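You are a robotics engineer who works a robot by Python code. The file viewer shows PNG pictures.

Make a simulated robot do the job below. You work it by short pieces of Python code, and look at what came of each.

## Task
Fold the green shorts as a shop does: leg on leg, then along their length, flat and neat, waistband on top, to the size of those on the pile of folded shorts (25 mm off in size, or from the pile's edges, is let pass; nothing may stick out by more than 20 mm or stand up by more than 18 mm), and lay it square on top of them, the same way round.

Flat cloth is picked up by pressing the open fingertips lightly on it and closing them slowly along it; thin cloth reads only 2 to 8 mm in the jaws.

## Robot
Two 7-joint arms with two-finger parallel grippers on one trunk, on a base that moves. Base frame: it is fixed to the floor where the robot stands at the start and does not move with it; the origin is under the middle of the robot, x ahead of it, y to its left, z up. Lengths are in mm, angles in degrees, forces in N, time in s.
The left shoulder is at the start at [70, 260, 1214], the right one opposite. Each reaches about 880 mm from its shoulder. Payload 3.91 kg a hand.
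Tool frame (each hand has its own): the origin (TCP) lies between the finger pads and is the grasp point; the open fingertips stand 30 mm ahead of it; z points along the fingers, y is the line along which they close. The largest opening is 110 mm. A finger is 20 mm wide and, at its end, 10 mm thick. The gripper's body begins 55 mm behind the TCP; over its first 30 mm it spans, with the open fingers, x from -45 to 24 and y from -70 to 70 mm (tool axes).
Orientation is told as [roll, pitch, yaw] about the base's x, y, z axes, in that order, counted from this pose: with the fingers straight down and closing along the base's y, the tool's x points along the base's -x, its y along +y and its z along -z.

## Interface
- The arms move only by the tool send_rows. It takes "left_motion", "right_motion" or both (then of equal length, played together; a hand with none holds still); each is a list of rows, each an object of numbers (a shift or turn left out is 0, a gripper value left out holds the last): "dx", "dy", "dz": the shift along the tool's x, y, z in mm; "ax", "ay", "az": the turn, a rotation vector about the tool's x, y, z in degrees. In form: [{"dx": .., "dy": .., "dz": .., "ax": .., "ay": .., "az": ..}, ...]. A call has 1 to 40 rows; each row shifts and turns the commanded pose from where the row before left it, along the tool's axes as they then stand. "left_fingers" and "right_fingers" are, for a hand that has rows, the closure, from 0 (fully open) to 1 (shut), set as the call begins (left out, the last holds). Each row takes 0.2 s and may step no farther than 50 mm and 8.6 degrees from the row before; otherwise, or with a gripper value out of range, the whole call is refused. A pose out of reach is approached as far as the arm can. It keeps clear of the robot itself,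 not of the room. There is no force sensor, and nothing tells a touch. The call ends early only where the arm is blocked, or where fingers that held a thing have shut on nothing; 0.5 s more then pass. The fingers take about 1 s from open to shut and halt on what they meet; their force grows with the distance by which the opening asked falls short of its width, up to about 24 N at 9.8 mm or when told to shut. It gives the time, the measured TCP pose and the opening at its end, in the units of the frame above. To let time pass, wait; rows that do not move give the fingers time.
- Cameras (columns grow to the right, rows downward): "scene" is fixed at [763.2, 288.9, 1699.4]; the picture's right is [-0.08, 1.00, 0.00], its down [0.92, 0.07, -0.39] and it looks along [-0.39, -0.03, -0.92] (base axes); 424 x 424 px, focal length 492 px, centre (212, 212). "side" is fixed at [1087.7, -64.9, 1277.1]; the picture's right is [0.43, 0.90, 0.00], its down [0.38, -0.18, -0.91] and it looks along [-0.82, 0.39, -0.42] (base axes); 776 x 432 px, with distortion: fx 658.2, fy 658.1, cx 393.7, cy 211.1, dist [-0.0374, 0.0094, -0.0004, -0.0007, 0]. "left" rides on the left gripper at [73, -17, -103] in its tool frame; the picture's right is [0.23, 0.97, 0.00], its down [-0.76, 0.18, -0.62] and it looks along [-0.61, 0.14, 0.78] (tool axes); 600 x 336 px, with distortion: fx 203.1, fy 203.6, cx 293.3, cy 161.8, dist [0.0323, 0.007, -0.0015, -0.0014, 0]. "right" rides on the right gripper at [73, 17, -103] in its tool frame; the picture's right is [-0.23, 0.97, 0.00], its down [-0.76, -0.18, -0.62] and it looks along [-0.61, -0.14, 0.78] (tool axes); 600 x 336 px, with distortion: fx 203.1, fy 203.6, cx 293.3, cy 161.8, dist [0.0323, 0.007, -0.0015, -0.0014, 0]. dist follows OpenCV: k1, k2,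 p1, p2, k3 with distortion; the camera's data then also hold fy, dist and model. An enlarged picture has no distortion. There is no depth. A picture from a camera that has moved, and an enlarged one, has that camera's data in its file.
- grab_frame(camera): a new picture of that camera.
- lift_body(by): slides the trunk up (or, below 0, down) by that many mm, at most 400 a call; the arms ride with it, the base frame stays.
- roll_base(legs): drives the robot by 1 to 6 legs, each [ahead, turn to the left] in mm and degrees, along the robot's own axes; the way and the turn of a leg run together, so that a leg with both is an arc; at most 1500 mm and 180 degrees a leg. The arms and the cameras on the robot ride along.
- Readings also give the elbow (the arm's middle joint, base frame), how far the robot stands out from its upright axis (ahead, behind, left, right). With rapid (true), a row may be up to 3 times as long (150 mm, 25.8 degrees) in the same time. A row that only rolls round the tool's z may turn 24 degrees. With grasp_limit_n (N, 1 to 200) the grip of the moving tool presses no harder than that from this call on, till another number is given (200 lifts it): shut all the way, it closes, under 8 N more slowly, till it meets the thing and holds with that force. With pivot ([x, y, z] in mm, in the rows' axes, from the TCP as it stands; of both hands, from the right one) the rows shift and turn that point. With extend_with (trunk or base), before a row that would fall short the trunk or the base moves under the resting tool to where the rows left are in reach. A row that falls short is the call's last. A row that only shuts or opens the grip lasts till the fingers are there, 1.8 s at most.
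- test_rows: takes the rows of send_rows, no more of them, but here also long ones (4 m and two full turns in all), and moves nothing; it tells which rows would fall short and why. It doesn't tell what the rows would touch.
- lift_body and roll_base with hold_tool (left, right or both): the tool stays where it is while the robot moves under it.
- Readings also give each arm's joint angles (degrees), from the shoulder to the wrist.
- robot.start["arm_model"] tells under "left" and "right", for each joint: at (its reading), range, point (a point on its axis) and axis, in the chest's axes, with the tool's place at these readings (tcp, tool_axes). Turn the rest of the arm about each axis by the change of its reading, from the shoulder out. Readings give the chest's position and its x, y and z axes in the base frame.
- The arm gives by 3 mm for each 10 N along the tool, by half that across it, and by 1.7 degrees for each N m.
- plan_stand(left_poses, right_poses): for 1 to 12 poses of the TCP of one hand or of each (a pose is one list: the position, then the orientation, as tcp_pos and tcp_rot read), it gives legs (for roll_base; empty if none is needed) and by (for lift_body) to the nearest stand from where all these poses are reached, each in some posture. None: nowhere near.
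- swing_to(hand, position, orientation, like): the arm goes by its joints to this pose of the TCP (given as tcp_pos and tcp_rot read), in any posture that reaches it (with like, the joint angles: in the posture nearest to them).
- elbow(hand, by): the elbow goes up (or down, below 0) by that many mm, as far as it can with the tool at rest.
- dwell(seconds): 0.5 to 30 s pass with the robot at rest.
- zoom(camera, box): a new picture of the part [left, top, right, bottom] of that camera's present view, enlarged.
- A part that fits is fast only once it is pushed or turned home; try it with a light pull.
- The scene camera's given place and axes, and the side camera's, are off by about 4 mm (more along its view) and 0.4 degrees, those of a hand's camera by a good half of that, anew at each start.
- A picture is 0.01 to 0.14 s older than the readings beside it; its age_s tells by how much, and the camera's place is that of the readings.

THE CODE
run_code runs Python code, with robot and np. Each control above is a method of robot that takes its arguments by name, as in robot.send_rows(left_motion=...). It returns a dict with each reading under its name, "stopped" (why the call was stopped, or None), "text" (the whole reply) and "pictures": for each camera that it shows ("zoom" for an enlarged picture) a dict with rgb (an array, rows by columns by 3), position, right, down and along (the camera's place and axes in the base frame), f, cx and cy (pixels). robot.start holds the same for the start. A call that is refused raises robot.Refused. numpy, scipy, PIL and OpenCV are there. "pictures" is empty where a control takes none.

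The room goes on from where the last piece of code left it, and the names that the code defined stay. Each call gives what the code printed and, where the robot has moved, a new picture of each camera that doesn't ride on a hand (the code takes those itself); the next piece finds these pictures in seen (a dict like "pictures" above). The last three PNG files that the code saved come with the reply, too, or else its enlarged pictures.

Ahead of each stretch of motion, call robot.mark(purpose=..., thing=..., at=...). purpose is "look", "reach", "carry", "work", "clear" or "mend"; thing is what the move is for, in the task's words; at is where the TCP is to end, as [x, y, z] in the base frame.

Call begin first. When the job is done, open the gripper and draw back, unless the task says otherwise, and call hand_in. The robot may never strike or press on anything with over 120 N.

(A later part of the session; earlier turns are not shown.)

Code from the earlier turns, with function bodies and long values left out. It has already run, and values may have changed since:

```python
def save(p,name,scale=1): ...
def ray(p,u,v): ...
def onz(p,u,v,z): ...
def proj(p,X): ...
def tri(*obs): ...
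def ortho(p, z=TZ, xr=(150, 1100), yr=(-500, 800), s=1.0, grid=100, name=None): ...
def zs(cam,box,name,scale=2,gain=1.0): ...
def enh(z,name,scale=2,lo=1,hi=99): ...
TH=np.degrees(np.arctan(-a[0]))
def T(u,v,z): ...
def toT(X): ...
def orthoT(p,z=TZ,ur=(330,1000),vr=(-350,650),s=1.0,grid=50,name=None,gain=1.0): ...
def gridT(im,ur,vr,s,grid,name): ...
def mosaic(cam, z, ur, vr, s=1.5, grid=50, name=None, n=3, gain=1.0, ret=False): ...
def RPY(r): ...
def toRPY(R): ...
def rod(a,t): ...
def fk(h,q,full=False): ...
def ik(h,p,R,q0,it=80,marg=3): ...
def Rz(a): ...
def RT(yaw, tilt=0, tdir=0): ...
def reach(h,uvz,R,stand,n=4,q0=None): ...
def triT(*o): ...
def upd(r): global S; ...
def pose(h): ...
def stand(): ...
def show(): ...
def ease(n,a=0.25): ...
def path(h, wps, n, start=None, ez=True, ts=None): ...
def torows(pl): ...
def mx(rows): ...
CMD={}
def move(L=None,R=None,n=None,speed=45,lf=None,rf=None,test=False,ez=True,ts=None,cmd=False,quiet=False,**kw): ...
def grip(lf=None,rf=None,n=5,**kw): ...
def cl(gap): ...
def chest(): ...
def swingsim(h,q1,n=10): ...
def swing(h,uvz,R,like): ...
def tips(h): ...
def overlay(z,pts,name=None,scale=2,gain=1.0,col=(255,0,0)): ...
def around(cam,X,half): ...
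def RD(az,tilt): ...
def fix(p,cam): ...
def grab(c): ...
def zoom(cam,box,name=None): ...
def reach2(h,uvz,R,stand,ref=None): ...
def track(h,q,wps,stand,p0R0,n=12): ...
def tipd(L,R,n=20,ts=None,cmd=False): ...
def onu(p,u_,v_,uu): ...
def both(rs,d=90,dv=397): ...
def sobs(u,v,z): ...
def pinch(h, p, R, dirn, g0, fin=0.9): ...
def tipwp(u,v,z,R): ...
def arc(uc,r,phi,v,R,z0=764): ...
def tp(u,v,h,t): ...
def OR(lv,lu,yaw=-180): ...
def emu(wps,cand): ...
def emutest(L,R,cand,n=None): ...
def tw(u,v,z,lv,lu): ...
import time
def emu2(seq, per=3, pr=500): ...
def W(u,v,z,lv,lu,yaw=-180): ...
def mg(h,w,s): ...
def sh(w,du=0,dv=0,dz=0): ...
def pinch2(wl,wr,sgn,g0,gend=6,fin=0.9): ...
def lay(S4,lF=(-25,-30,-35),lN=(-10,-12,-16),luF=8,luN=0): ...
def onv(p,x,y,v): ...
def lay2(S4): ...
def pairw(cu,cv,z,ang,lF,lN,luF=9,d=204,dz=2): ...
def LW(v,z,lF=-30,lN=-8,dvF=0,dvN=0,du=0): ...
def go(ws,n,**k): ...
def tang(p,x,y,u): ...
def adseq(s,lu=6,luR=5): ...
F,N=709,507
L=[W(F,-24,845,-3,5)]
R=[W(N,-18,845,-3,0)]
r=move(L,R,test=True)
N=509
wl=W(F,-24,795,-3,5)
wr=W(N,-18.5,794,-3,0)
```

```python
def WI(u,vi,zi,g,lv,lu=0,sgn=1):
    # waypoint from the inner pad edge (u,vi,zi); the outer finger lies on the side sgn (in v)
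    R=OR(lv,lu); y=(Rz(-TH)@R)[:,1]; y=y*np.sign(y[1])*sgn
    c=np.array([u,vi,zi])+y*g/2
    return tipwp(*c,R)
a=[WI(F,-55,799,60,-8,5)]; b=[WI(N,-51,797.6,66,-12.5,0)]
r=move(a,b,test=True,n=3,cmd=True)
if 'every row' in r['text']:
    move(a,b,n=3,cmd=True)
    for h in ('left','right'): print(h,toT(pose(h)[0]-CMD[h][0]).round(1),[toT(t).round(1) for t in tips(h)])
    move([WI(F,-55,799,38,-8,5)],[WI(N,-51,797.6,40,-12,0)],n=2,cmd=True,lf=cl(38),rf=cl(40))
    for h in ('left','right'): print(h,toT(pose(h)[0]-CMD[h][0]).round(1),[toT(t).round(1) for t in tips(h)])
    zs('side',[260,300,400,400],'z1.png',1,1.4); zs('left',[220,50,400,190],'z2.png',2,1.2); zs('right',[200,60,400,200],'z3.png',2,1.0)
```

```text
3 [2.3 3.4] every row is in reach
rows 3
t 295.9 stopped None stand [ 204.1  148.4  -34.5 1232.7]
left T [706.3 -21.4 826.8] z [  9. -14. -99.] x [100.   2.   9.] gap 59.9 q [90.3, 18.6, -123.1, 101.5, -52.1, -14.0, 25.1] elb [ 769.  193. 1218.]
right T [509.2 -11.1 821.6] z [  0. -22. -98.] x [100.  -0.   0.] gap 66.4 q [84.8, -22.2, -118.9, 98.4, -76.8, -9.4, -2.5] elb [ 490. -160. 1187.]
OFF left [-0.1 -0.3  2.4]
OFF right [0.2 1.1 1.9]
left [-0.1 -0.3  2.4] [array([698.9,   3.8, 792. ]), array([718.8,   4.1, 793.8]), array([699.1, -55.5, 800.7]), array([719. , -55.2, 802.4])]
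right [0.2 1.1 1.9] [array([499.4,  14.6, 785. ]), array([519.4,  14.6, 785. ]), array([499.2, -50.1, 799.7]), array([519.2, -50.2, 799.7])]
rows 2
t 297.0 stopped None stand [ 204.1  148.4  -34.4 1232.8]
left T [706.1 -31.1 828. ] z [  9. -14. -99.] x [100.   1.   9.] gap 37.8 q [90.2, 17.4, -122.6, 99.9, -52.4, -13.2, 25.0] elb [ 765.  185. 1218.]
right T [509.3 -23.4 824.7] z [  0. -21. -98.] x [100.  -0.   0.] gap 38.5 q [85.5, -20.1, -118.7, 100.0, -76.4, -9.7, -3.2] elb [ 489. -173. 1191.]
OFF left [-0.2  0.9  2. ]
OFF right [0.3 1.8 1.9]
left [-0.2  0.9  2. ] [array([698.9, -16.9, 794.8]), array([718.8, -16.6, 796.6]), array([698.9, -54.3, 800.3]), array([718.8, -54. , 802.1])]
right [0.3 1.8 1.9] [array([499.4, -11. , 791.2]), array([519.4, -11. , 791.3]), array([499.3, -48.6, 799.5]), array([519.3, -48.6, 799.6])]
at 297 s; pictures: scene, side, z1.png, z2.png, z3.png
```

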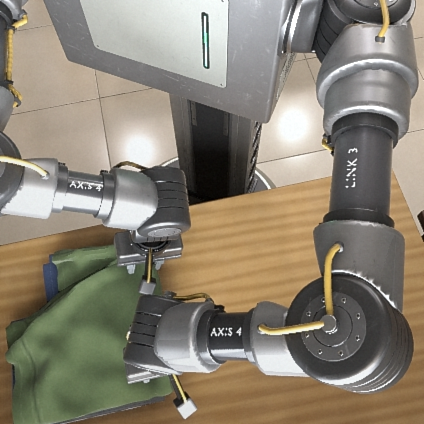

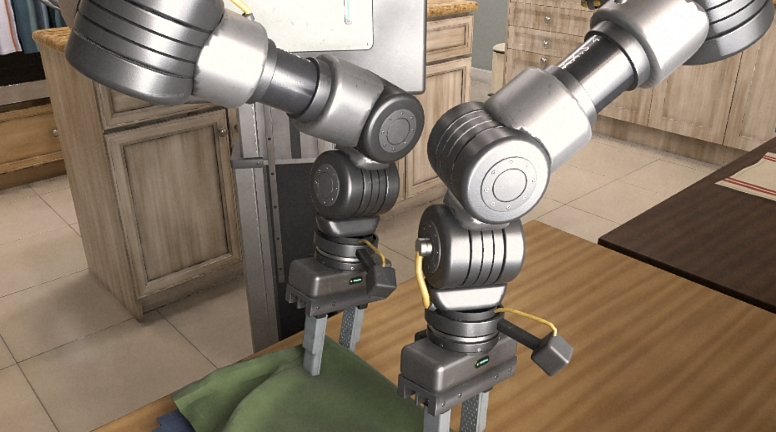

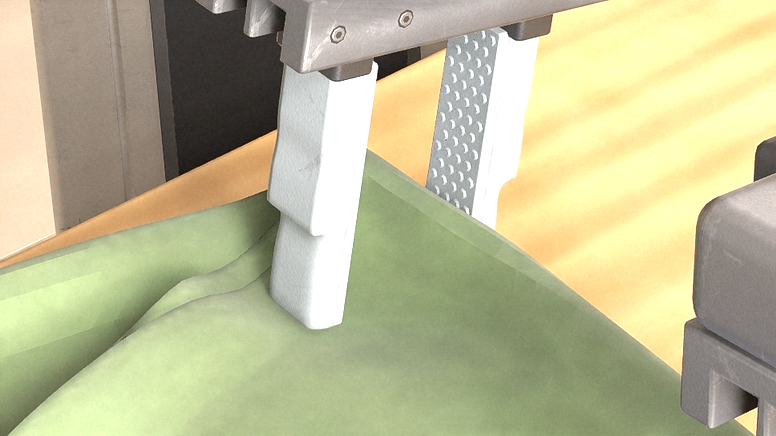

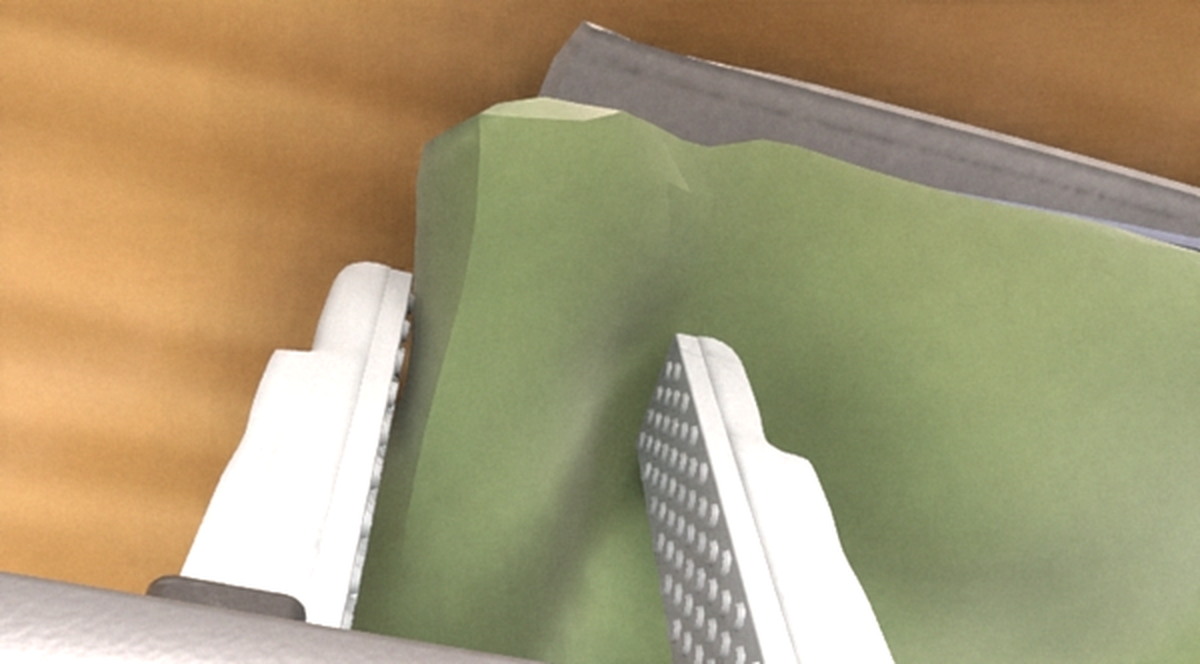

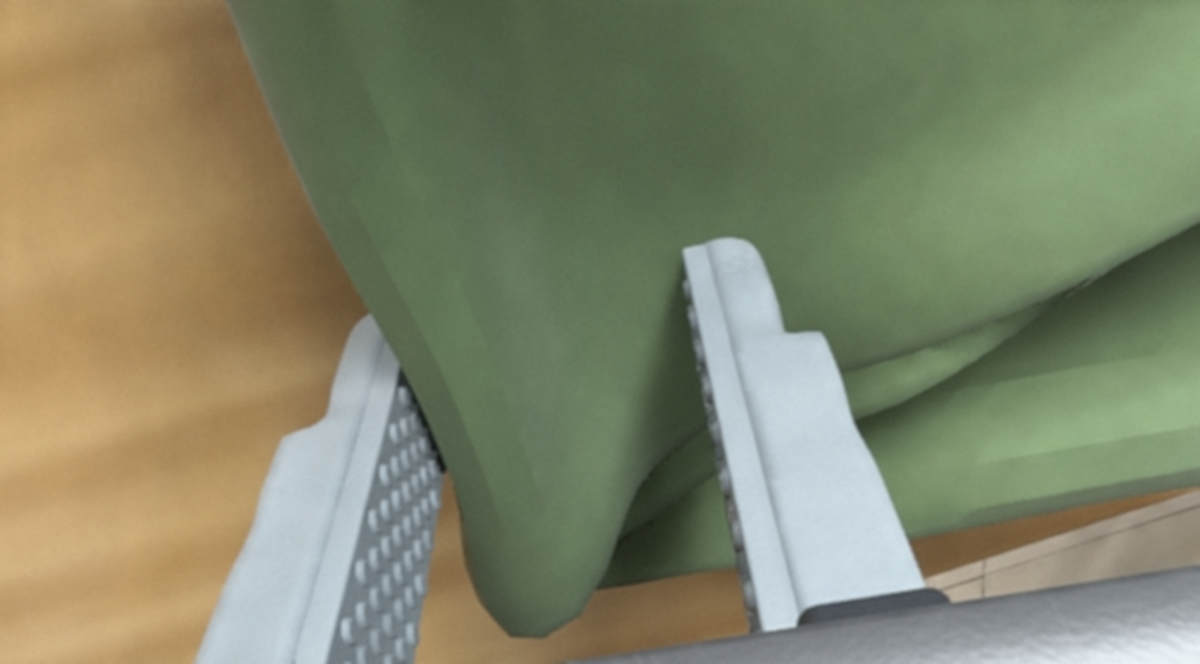

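```python
move([WI(F,-55,801,24,2,5)],[WI(N,-51,800.5,24,2,0)],n=3,cmd=True,lf=cl(24),rf=cl(24))
zs('side',[260,300,400,400],'z1.png',1,1.4); zs('left',[220,50,400,190],'z2.png',2,1.2); zs('right',[200,60,400,200],'z3.png',2,1.0)
```

```text
rows 3
t 298.5 stopped None stand [ 204.1  148.4  -34.5 1232.7]
left T [706.5 -43.6 832.7] z [   9.    3. -100.] x [100.  -0.   9.] gap 23.8 q [91.3, 9.1, -123.1, 90.7, -61.0, -2.8, 26.0] elb [ 742.  136. 1225.]
right T [509.6 -38.7 832.1] z [   1.    3. -100.] x [100.  -0.   1.] gap 23.9 q [85.0, -6.5, -114.3, 106.3, -66.5, -11.1, -13.1] elb [ 462. -259. 1188.]
at 299 s; pictures: scene, side, z1.png, z2.png, z3.png
```

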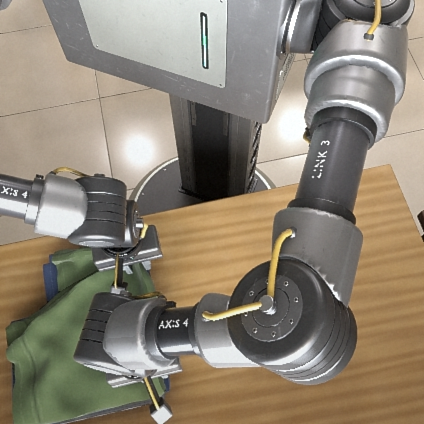

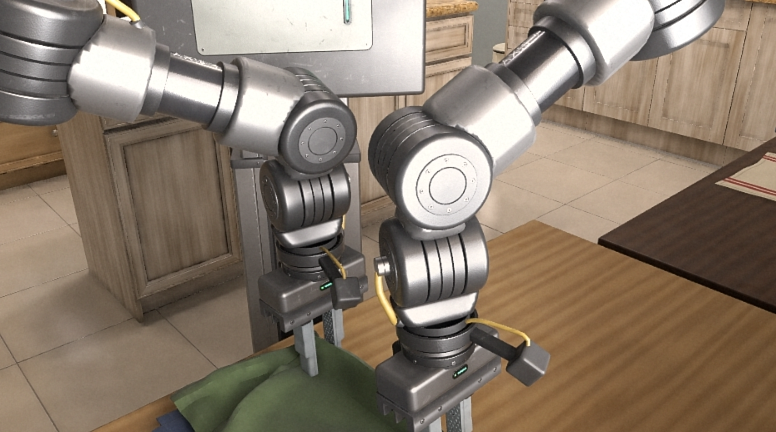

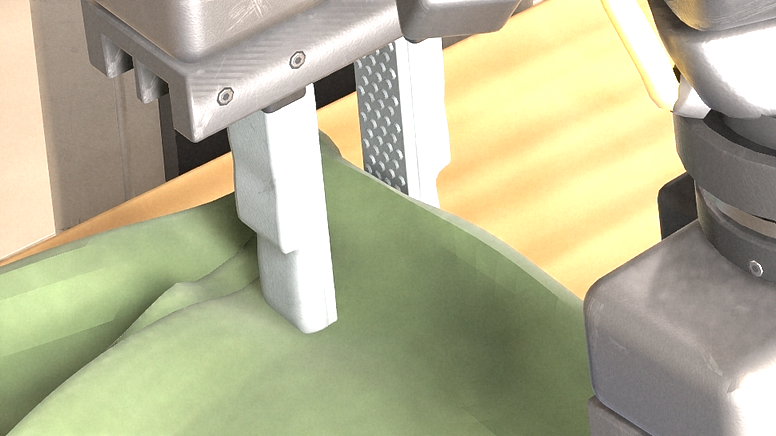

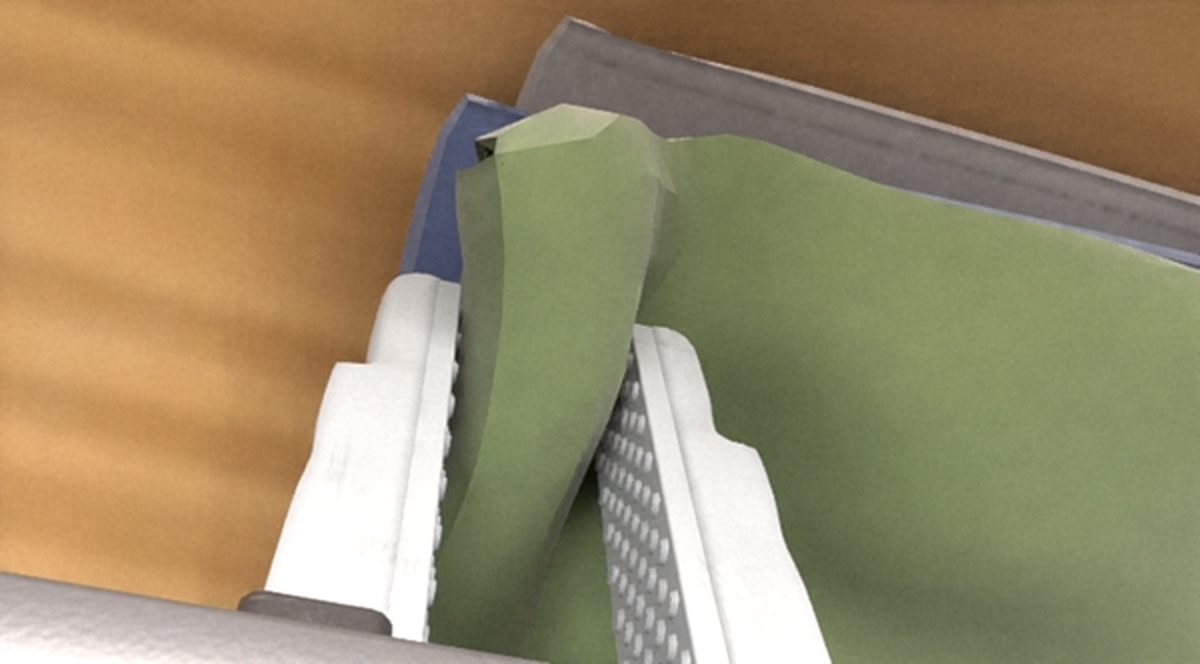

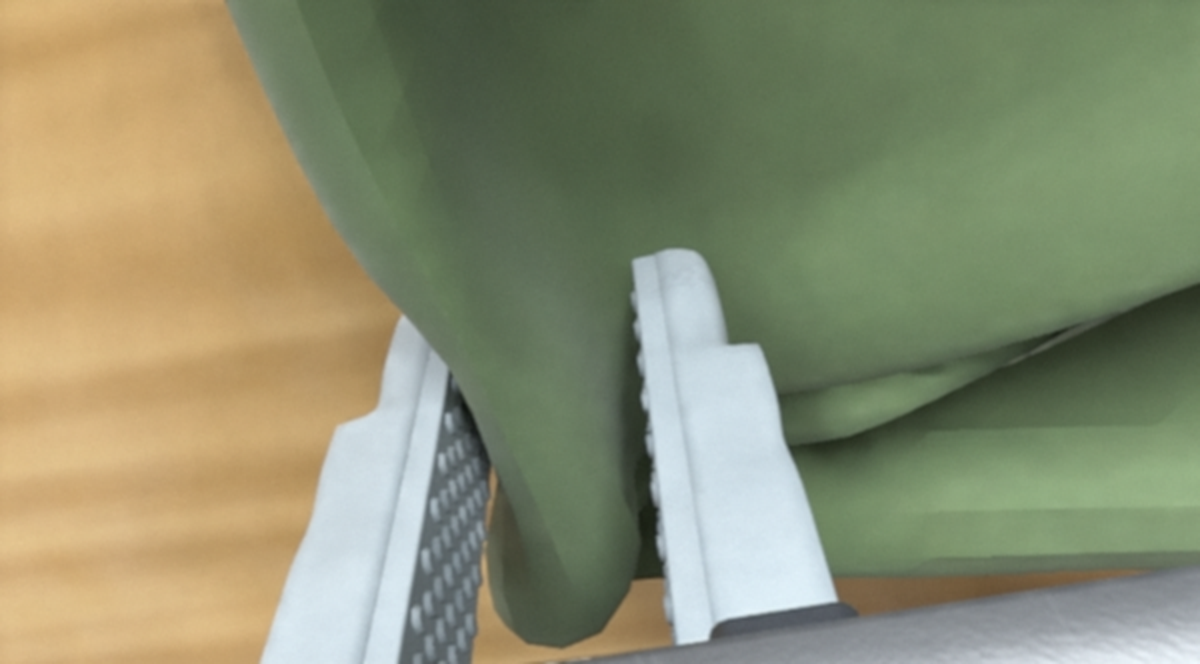

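```python
move([WI(F,-54,801.5,9,2,5)],[WI(N,-50,801,9,2,0)],n=2,cmd=True,lf=1,rf=1)
print([toT(tips(h).mean(0)).round(1) for h in ('left','right')])
F2,N2=785,585
S1=stand()
for h2 in (-3,-8):
    S2=(S1[0],S1[1],h2,S1[3])
    seq=[(S1,W(F,-60,900,0,5),W(N,-60,900,0,0)),(S1,W(F,-70,1070,0,5),W(N,-70,1070,5,0)),
         (S2,W(F2,350,1050,-5,5),W(N2,350,1050,22,0)),(S2,W(F2,320,1000,-5,5),W(N2,320,1000,20,0)),(S2,W(F2,200,880,0,5),W(N2,200,880,15,0)),
         (S2,W(F2,80,776,5,5),W(N2,80,776,10,0)),(S2,W(F2,40,785,5,5),W(N2,40,785,10,0))]
    print(h2); emu2(seq,per=3,pr=400)
    print([mg('left',seq[i][1],seq[i][0]) for i in (1,2,5,6)],[mg('right',seq[i][2],seq[i][0]) for i in (1,2,5,6)])
```

```text
rows 2
t 299.8 stopped None stand [ 204.1  148.4  -34.4 1232.7]
left T [706.  -49.  832.8] z [   9.    4. -100.] x [100.  -0.   9.] gap 10.3 q [91.2, 8.0, -123.0, 89.2, -61.5, -1.9, 25.8] elb [ 739.  129. 1224.]
right T [509.5 -44.4 832.7] z [   0.    4. -100.] x [100.  -0.   0.] gap 7.9 q [85.1, -5.4, -114.2, 106.5, -66.2, -10.7, -14.0] elb [ 459. -266. 1188.]
OFF left [-0.4  1.5  1.3]
OFF right [0.5 2.2 1.6]
[array([708.7, -47.8, 802.9]), array([509.5, -43.2, 802.7])]
-3
left hand would fall short: row 19, 20, 21 (row 19: joint 2 at its end (1 is at the shoulder); short by 13.0 mm and 0.0 degrees; no clear posture reaches the last pose from here; it does with the base 300.0 mm ahead and 0.0 to the left and the trunk moved by -300.0; it does with the tool turned by [-13.0, -8.0, -2.0] degrees about the base axes; with extend_with the robot looks for a place from wh
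[(15, 9, -69), (15, 30, -69), (2, -21, -76), None] [(24, 5, -60), (7, -16, -62), (25, 12, -59), (25, 19, -59)]
-8
every row is in reach
[(15, 9, -69), (13, 38, -71), (11, -12, -72), (2, -21, -78)] [(24, 5, -60), (2, -21, -60), (25, 7, -59), (25, 14, -59)]
at 300 s; pictures: scene, side
```

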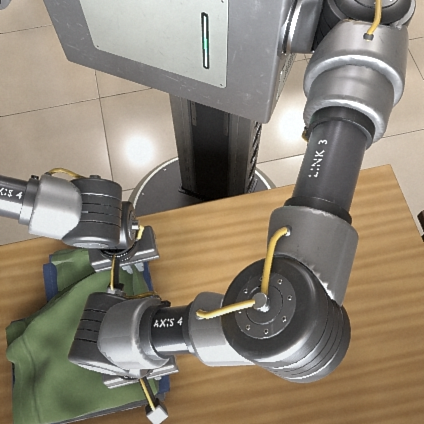

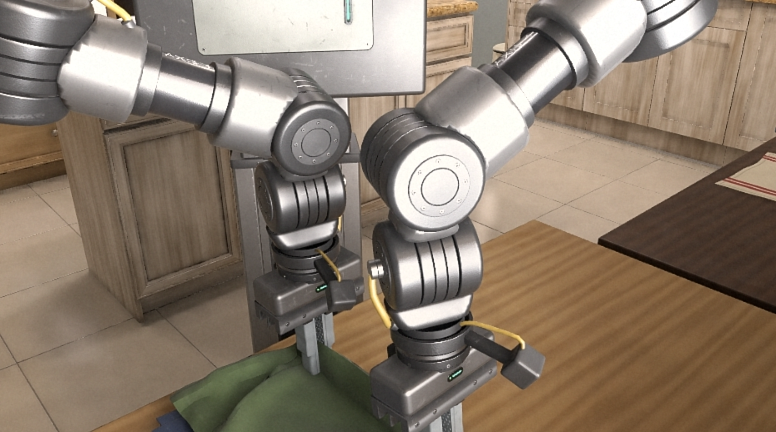

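```python
robot.mark(purpose='mend',thing='rehang the green shorts by the fold',at=list(T(F,-70,1105)))
L=[W(F,-62,890,0,5),W(F+1,-70,1075,0,5)]; R=[W(N,-58,890,2,0),W(N-1,-68,1075,5,0)]
r=move(L,R,test=True,n=12,cmd=True)
if 'every row' in r['text']:
    move(L,R,n=12,cmd=True); time.sleep(1.5)
    save(grab('left'),'l.png',2); save(grab('right'),'r.png',2); save(grab('side'),'s.png',2)
```

```text
12 [27.3  0.6] every row is in reach
rows 12
t 302.6 stopped None stand [ 204.1  148.4  -34.5 1234. ]
left T [ 706.8  -69.8 1104.9] z [   9.    0. -100.] x [100.   0.   9.] gap 9.7 q [121.6, 10.0, -114.0, 96.4, -71.4, 24.4, 28.6] elb [ 704.  167. 1421.]
right T [ 508.6  -68.9 1105.5] z [   0.    8. -100.] x [100.  -0.  -0.] gap 7.7 q [117.7, 5.1, -93.6, 119.1, -70.0, 24.0, -6.2] elb [ 394. -300. 1409.]
at 305 s; pictures: scene, side, l.png, r.png, s.png
```

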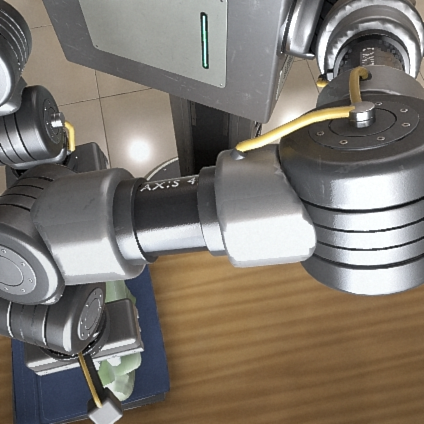

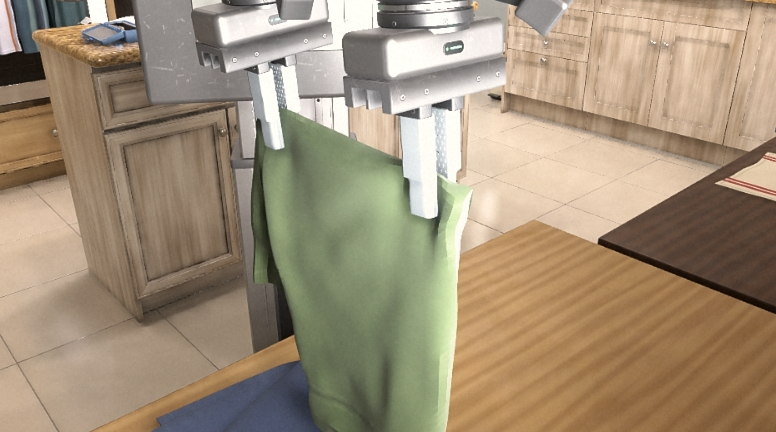

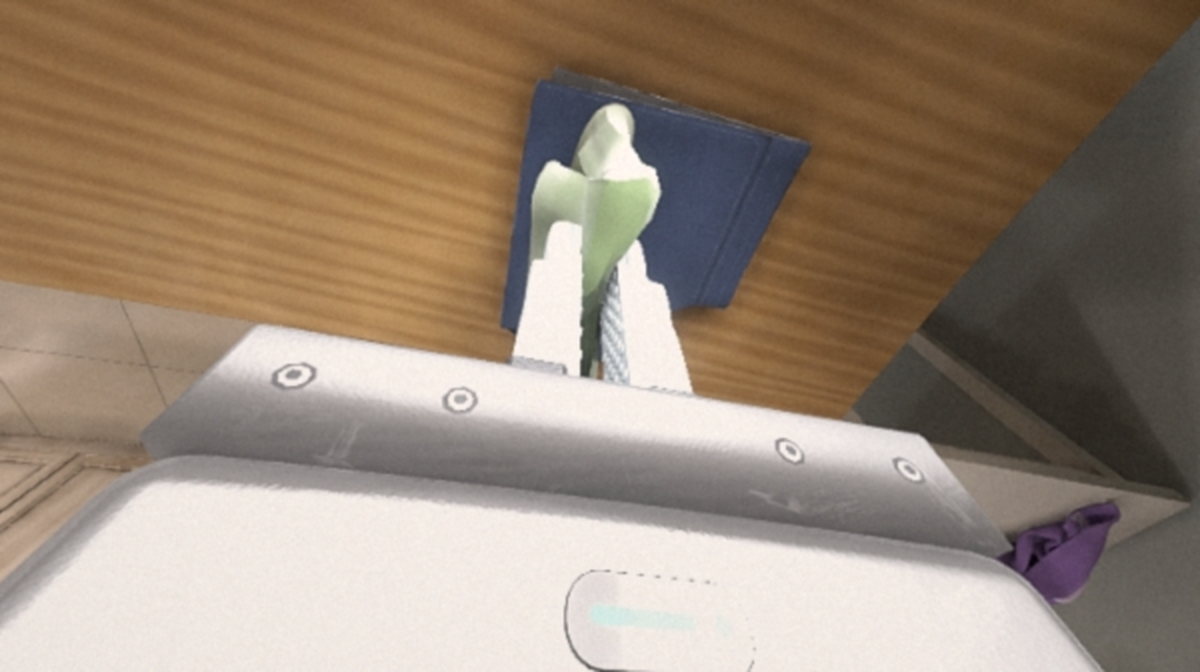

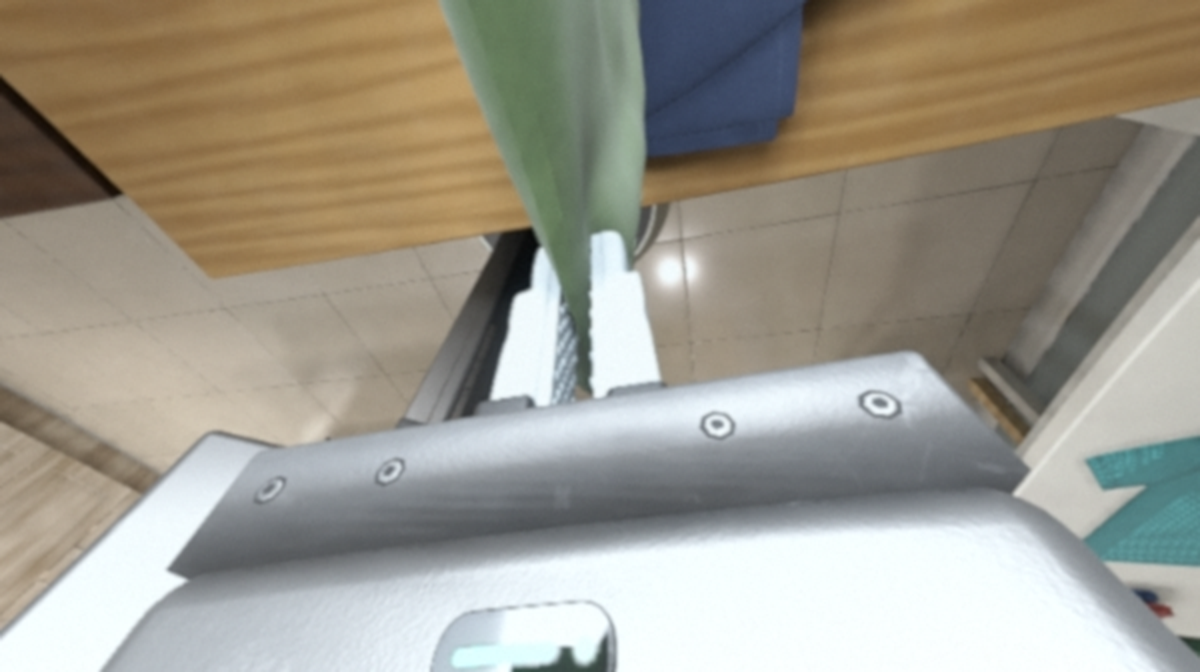

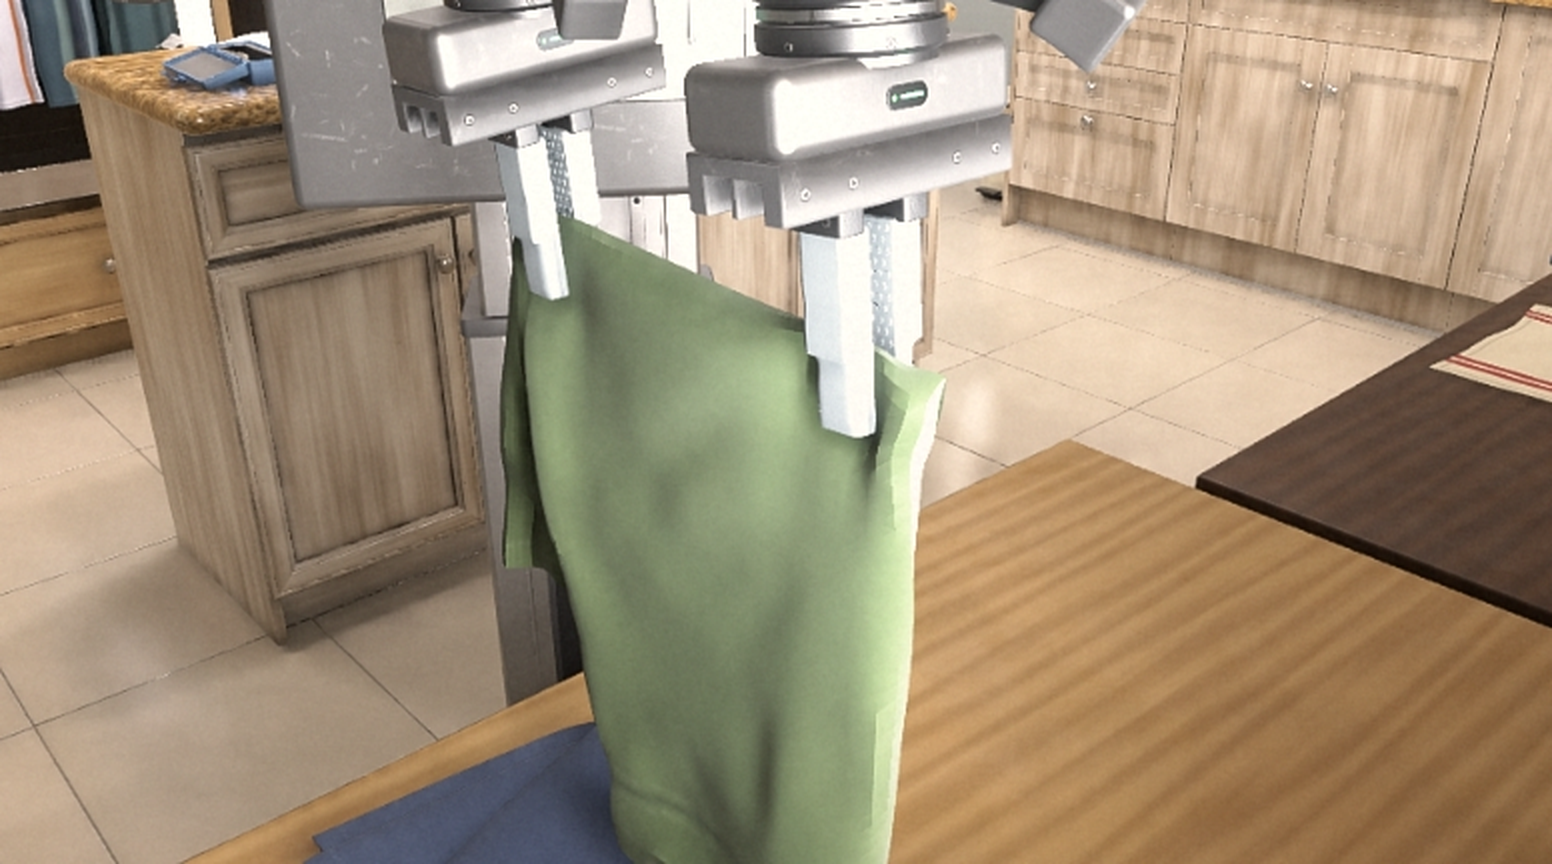

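```python
ps=grab('side'); sc=grab('scene'); pl=grab('left')
zs('side',[280,350,440,432],'z1.png',1,1.3); zs('side',[230,90,480,300],'z2.png',1,1.1); zs('scene',[70,260,170,424],'z3.png',2,1.0)
for nm,x,y in [('seam near',306,391),('band near',310,425),('hem near',254,282),('top near',285,110),('top mid',350,138),('top far',440,175),('tipR',274,149),('tipL',425,217)]:
    print(nm,[onv(ps,x,y,v) for v in (-90,-70,-50)])
```

```text
seam near [array([545., -90., 811.]), array([515., -70., 781.]), array([484., -50., 750.])]
band near [array([548., -90., 766.]), array([518., -70., 732.]), array([488., -50., 699.])]
hem near [array([459., -90., 908.]), array([423., -70., 884.]), array([387., -50., 860.])]
top near [array([ 544.,  -90., 1119.]), array([ 513.,  -70., 1109.]), array([ 483.,  -50., 1098.])]
top mid [array([ 632.,  -90., 1115.]), array([ 607.,  -70., 1105.]), array([ 583.,  -50., 1094.])]
top far [array([ 728.,  -90., 1113.]), array([ 710.,  -70., 1102.]), array([ 691.,  -50., 1091.])]
tipR [array([ 521.,  -90., 1077.]), array([ 489.,  -70., 1064.]), array([ 457.,  -50., 1051.])]
tipL [array([ 715.,  -90., 1076.]), array([ 696.,  -70., 1063.]), array([ 676.,  -50., 1050.])]
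at 307 s; pictures: z1.png, z2.png, z3.png
```

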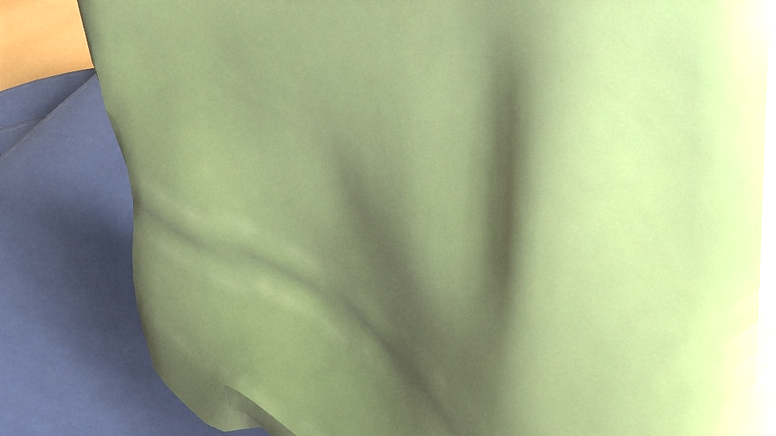

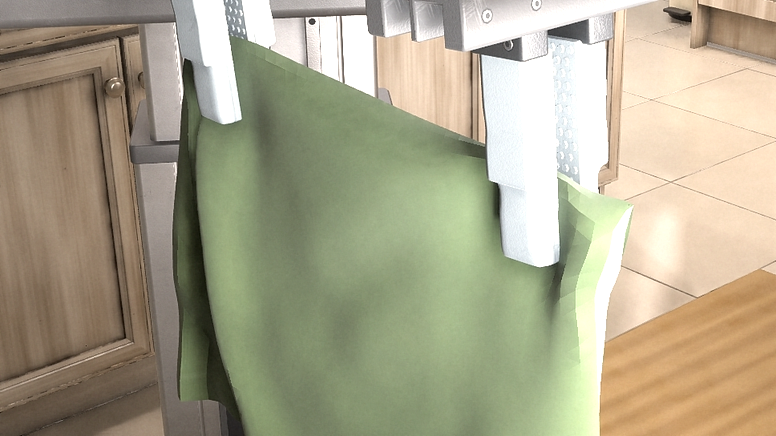

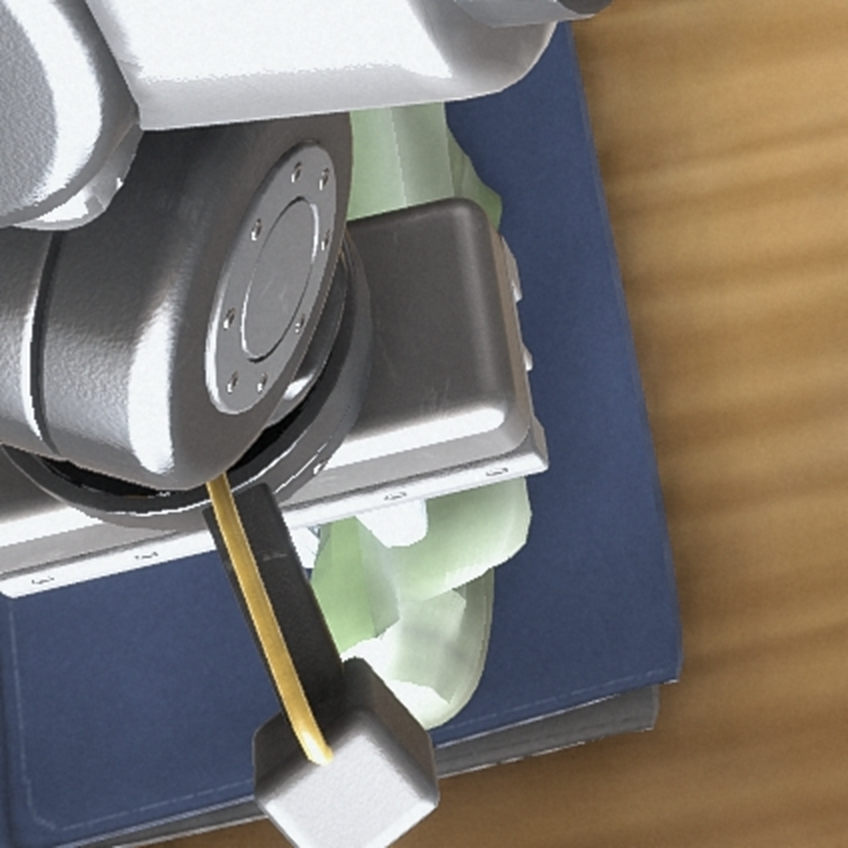

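```python
upd(robot.roll_base(legs=[[0,27]])); time.sleep(2.0); upd(robot.dwell(seconds=0.5)); show()
ps=grab('side'); sc=grab('scene'); pl=grab('left'); pr=grab('right')
save(ps,'s.png',2); save(pl,'l.png',2)
print([toT(tips(h).mean(0)).round(1) for h in ('left','right')])
```

```text
t 311.7 stopped None stand [ 211.9  146.9   -7.2 1234. ]
left T [ 751.   181.4 1104.8] z [   8.    4. -100.] x [89. 45.  9.] gap 9.4 q [121.5, 10.0, -113.9, 96.3, -71.4, 24.4, 28.5] elb [ 639.  391. 1421.]
right T [ 573.7   92.  1105. ] z [  -4.    8. -100.] x [89. 45.  0.] gap 7.7 q [117.5, 5.5, -93.5, 119.3, -69.8, 23.8, -6.1] elb [ 577. -170. 1407.]
[array([ 753.4,  182.6, 1074.9]), array([ 572.5,   94.4, 1075.1])]
at 312 s; pictures: scene, side, s.png, l.png
```

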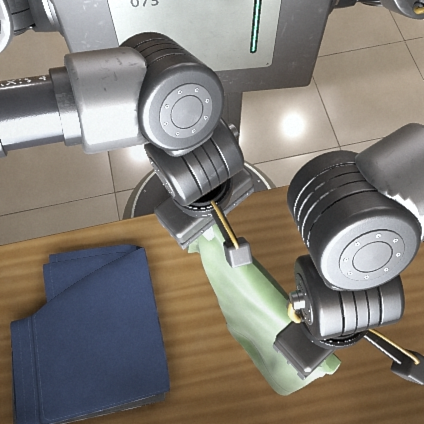

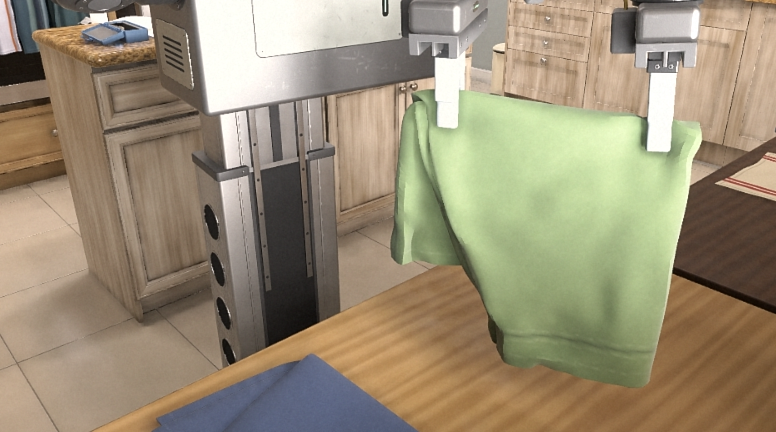

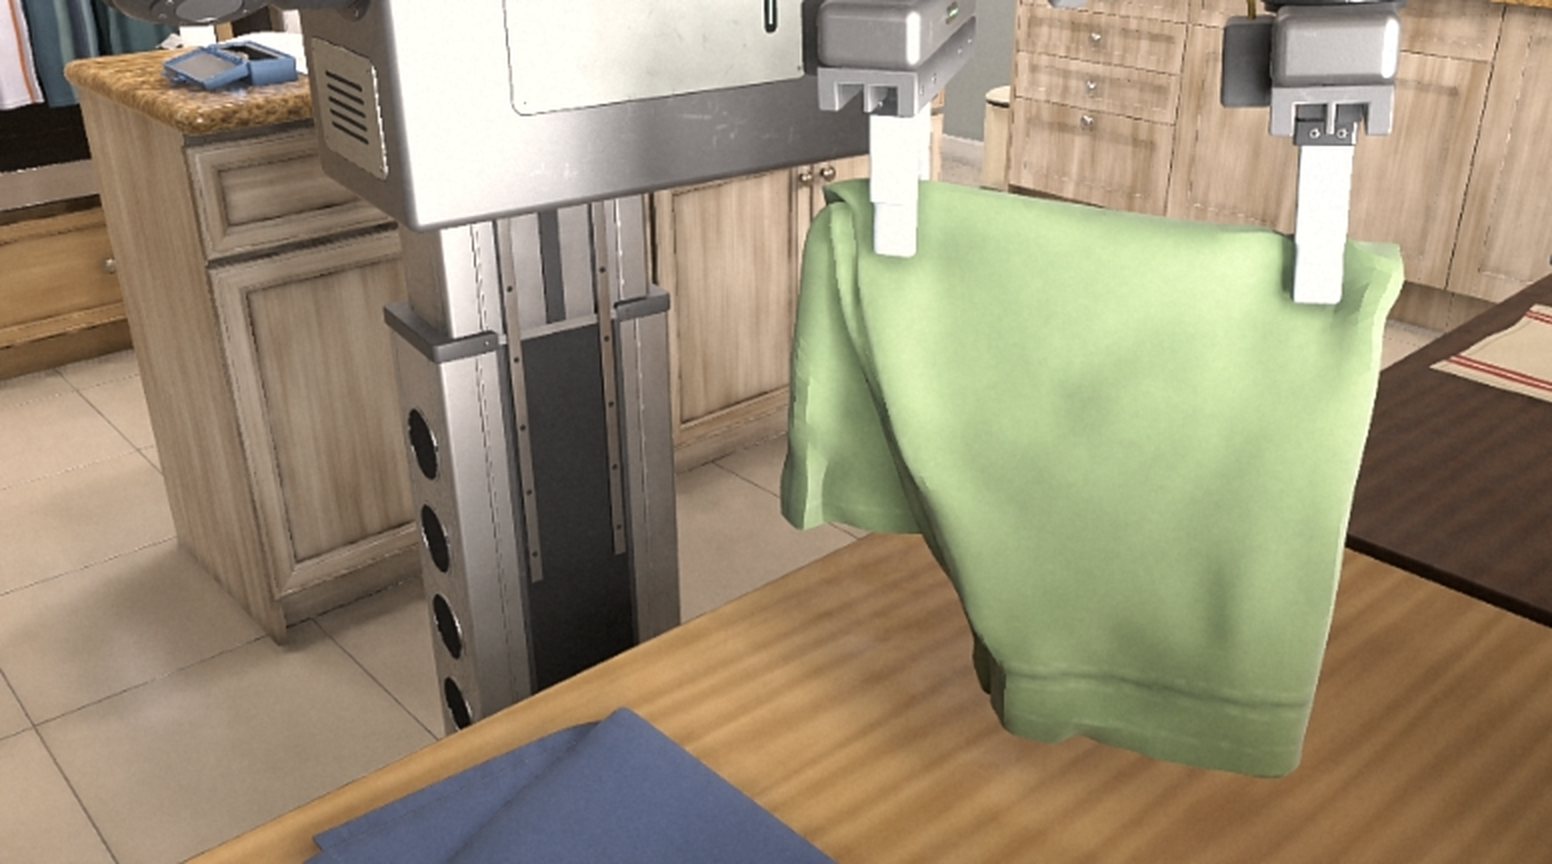

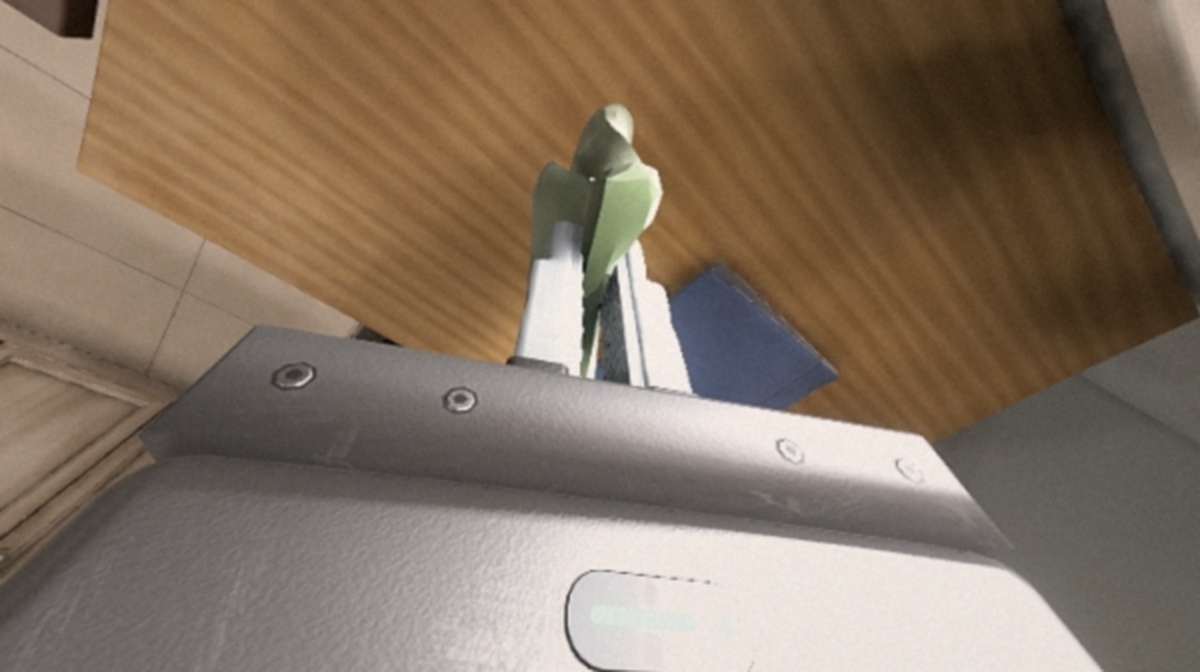

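```python
zc=zoom('scene',[180,230,360,410]); save(zc,'z1.png',2)
zd=zoom('side',[470,300,690,400]); save(zd,'z2.png',2)
A=toT(tips('right').mean(0)); B=toT(tips('left').mean(0)); e=(B-A)[:2]; e/=np.linalg.norm(e); nrm=np.array([e[1],-e[0]])
def onpl(p,x,y,off):
    o,d=ray(p,x,y); o=toT(o); d=toT(d); t=(off-(o[:2]-A[:2])@nrm)/(d[:2]@nrm); X=o+t*d
    return np.array([(X[:2]-A[:2])@e,off,X[2]-1075]).round()
for nm,x,y in [('band far',643,386),('band mid',580,378),('band near',506,364),('low near',494,345),('hem near',402,264),('hem mid',455,266),('top near',465,90),('top mid',560,105),('top far',640,117),('tipR',447,128),('tipL',659,151)]:
    print(nm,[onpl(ps,x,y,o) for o in (-15,0,15,30)])
X,er=triT((ps,644,386),(sc,283,394)); print(X,er,(X[:2]-A[:2])@e,(X[:2]-A[:2])@nrm)
```

```text
band far [array([ 234.,  -15., -289.]), array([ 232.,    0., -277.]), array([ 231.,   15., -266.]), array([ 230.,   30., -255.])]
band mid [array([ 164.,  -15., -297.]), array([ 165.,    0., -285.]), array([ 165.,   15., -274.]), array([ 165.,   30., -262.])]
band near [array([  76.,  -15., -301.]), array([  79.,    0., -289.]), array([  81.,   15., -277.]), array([  83.,   30., -266.])]
low near [array([  60.,  -15., -277.]), array([  63.,    0., -266.]), array([  65.,   15., -255.]), array([  68.,   30., -243.])]
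hem near [array([ -59.,  -15., -188.]), array([ -54.,    0., -179.]), array([ -48.,   15., -170.]), array([ -43.,   30., -161.])]
hem mid [array([   7.,  -15., -178.]), array([  11.,    0., -169.]), array([  15.,   15., -160.]), array([  19.,   30., -151.])]
top near [array([  9., -15.,  32.]), array([13.,  0., 36.]), array([17., 15., 40.]), array([21., 30., 44.])]
top mid [array([107., -15.,  26.]), array([108.,   0.,  30.]), array([110.,  15.,  34.]), array([112.,  30.,  38.])]
top far [array([183., -15.,  22.]), array([183.,   0.,  26.]), array([183.,  15.,  31.]), array([183.,  30.,  35.])]
tipR [array([ -9., -15., -11.]), array([-5.,  0., -6.]), array([-0., 15., -1.]), array([ 4., 30.,  4.])]
tipL [array([205., -15., -10.]), array([205.,   0.,  -5.]), array([204.,  15.,   0.]), array([203.,  30.,   5.])]
[794.6 162.9 825.1] [0.8, 0.8] 229.62798060700501 35.7784518144898
at 313 s; pictures: z1.png, z2.png
```

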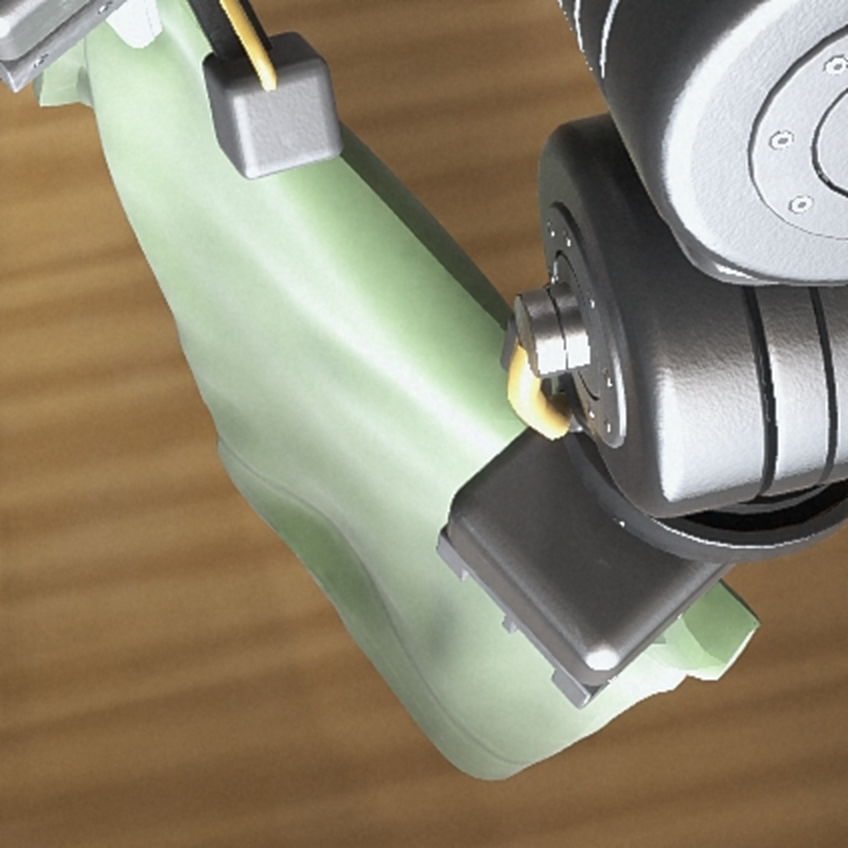

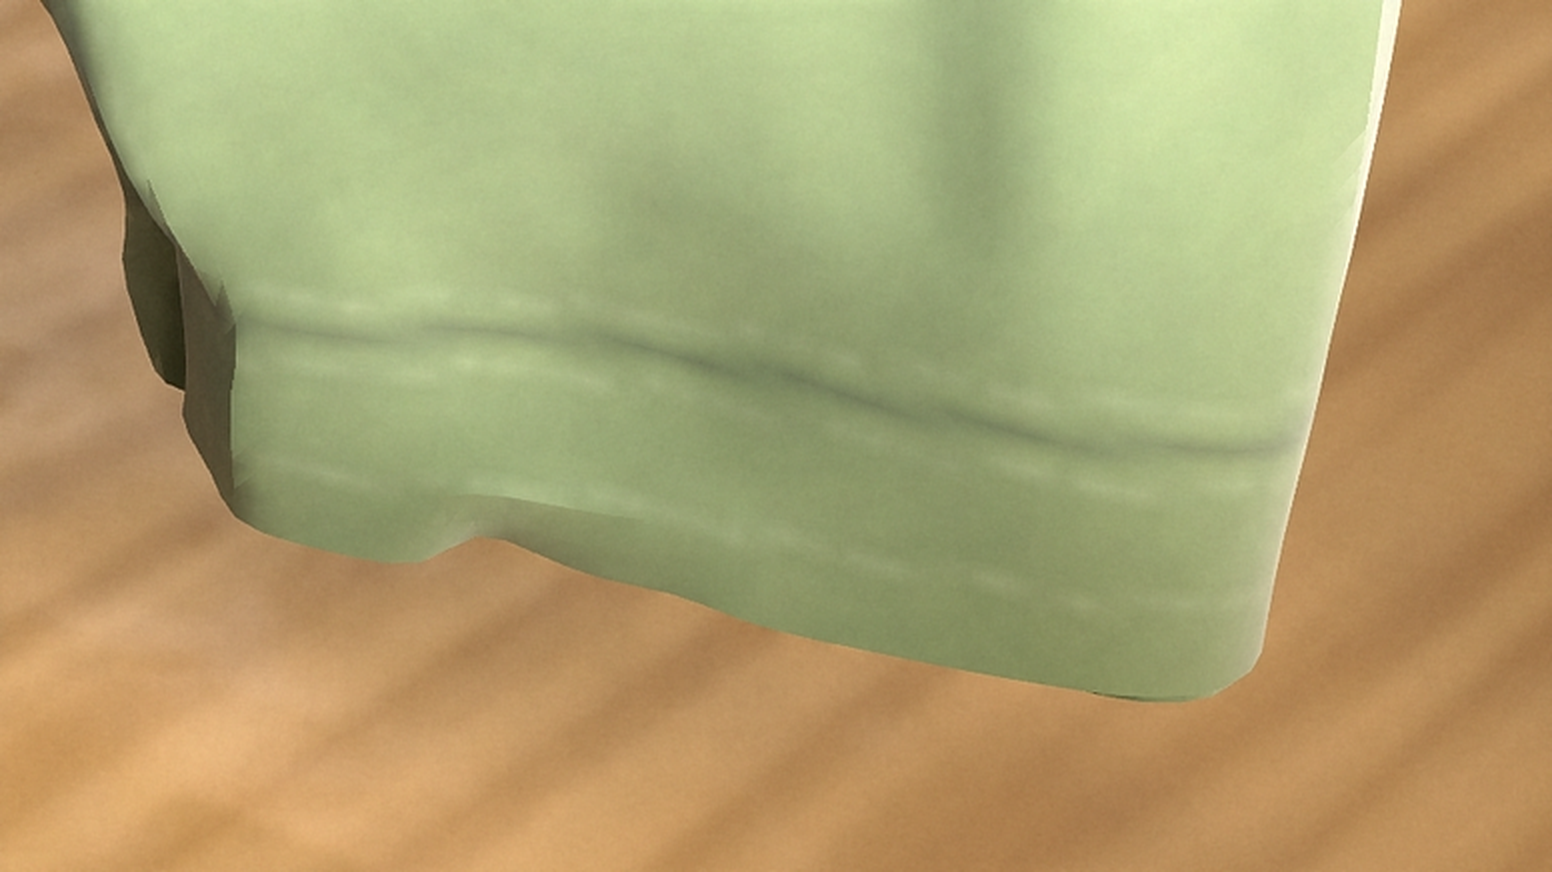

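```python
F2,N2=786,584
def LW2(v,z,lF,lN,dvF=0,dvN=0): return W(F2,v+dvF,z,lF,5),W(N2,v+dvN,z,lN,0)
ws=[pairw(675,250,1060,13,-3,16,luF=5,d=202,dz=0),LW2(362,1030,-8,27)]
ws2=[LW2(335,1012,-8,26),LW2(275,992,-6,22),LW2(180,900,-4,16),LW2(95,812,-2,12),LW2(62,782,0,12)]
al=ws+ws2+[LW2(25,786,-4,12),LW2(20,830,-6,8)]
r=move([w[0] for w in al],[w[1] for w in al],test=True,n=36)
if 'every row' in r['text']:
    robot.mark(purpose='mend',thing='lay the green shorts legs-up on the table',at=list(T(F2,62,812)))
    go(ws,10)
    go(ws2[:3],10,cmd=True)
    save(grab('side'),'s.png',2); save(grab('left'),'l.png',2)
```

```text
36 [31.1  3.2] every row is in reach
10 [31.2  4.3] every row is in reach
rows 10
t 315.7 stopped None stand [ 211.9  146.9   -7.2 1233.6]
left T [ 783.   366.  1059.2] z [  9. -14. -99.] x [100.   1.   9.] gap 9.5 q [121.1, 39.8, -123.8, 105.0, -61.9, 17.2, -17.7] elb [ 608.  581. 1378.]
right T [ 584.3  348.2 1056.6] z [ -0.  45. -89.] x [100.  -0.  -0.] gap 7.6 q [103.7, -19.9, -92.0, 90.4, -57.0, 5.6, 17.8] elb [ 596.   -7. 1314.]
10 [28.3  1.7] every row is in reach
rows 10
t 318.3 stopped None stand [ 211.9  146.9   -7.2 1233.9]
left T [783.2 182.1 929.2] z [  9.  -7. -99.] x [100.   0.   9.] gap 9.4 q [102.2, 12.0, -121.2, 90.8, -56.6, 6.8, -3.3] elb [ 683.  400. 1297.]
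right T [583.8 171.9 928.3] z [  0.  27. -96.] x [100.   0.   0.] gap 7.6 q [93.8, -2.5, -105.4, 110.8, -58.7, -6.0, 13.9] elb [ 622. -123. 1251.]
at 318 s; pictures: scene, side, s.png, l.png
```

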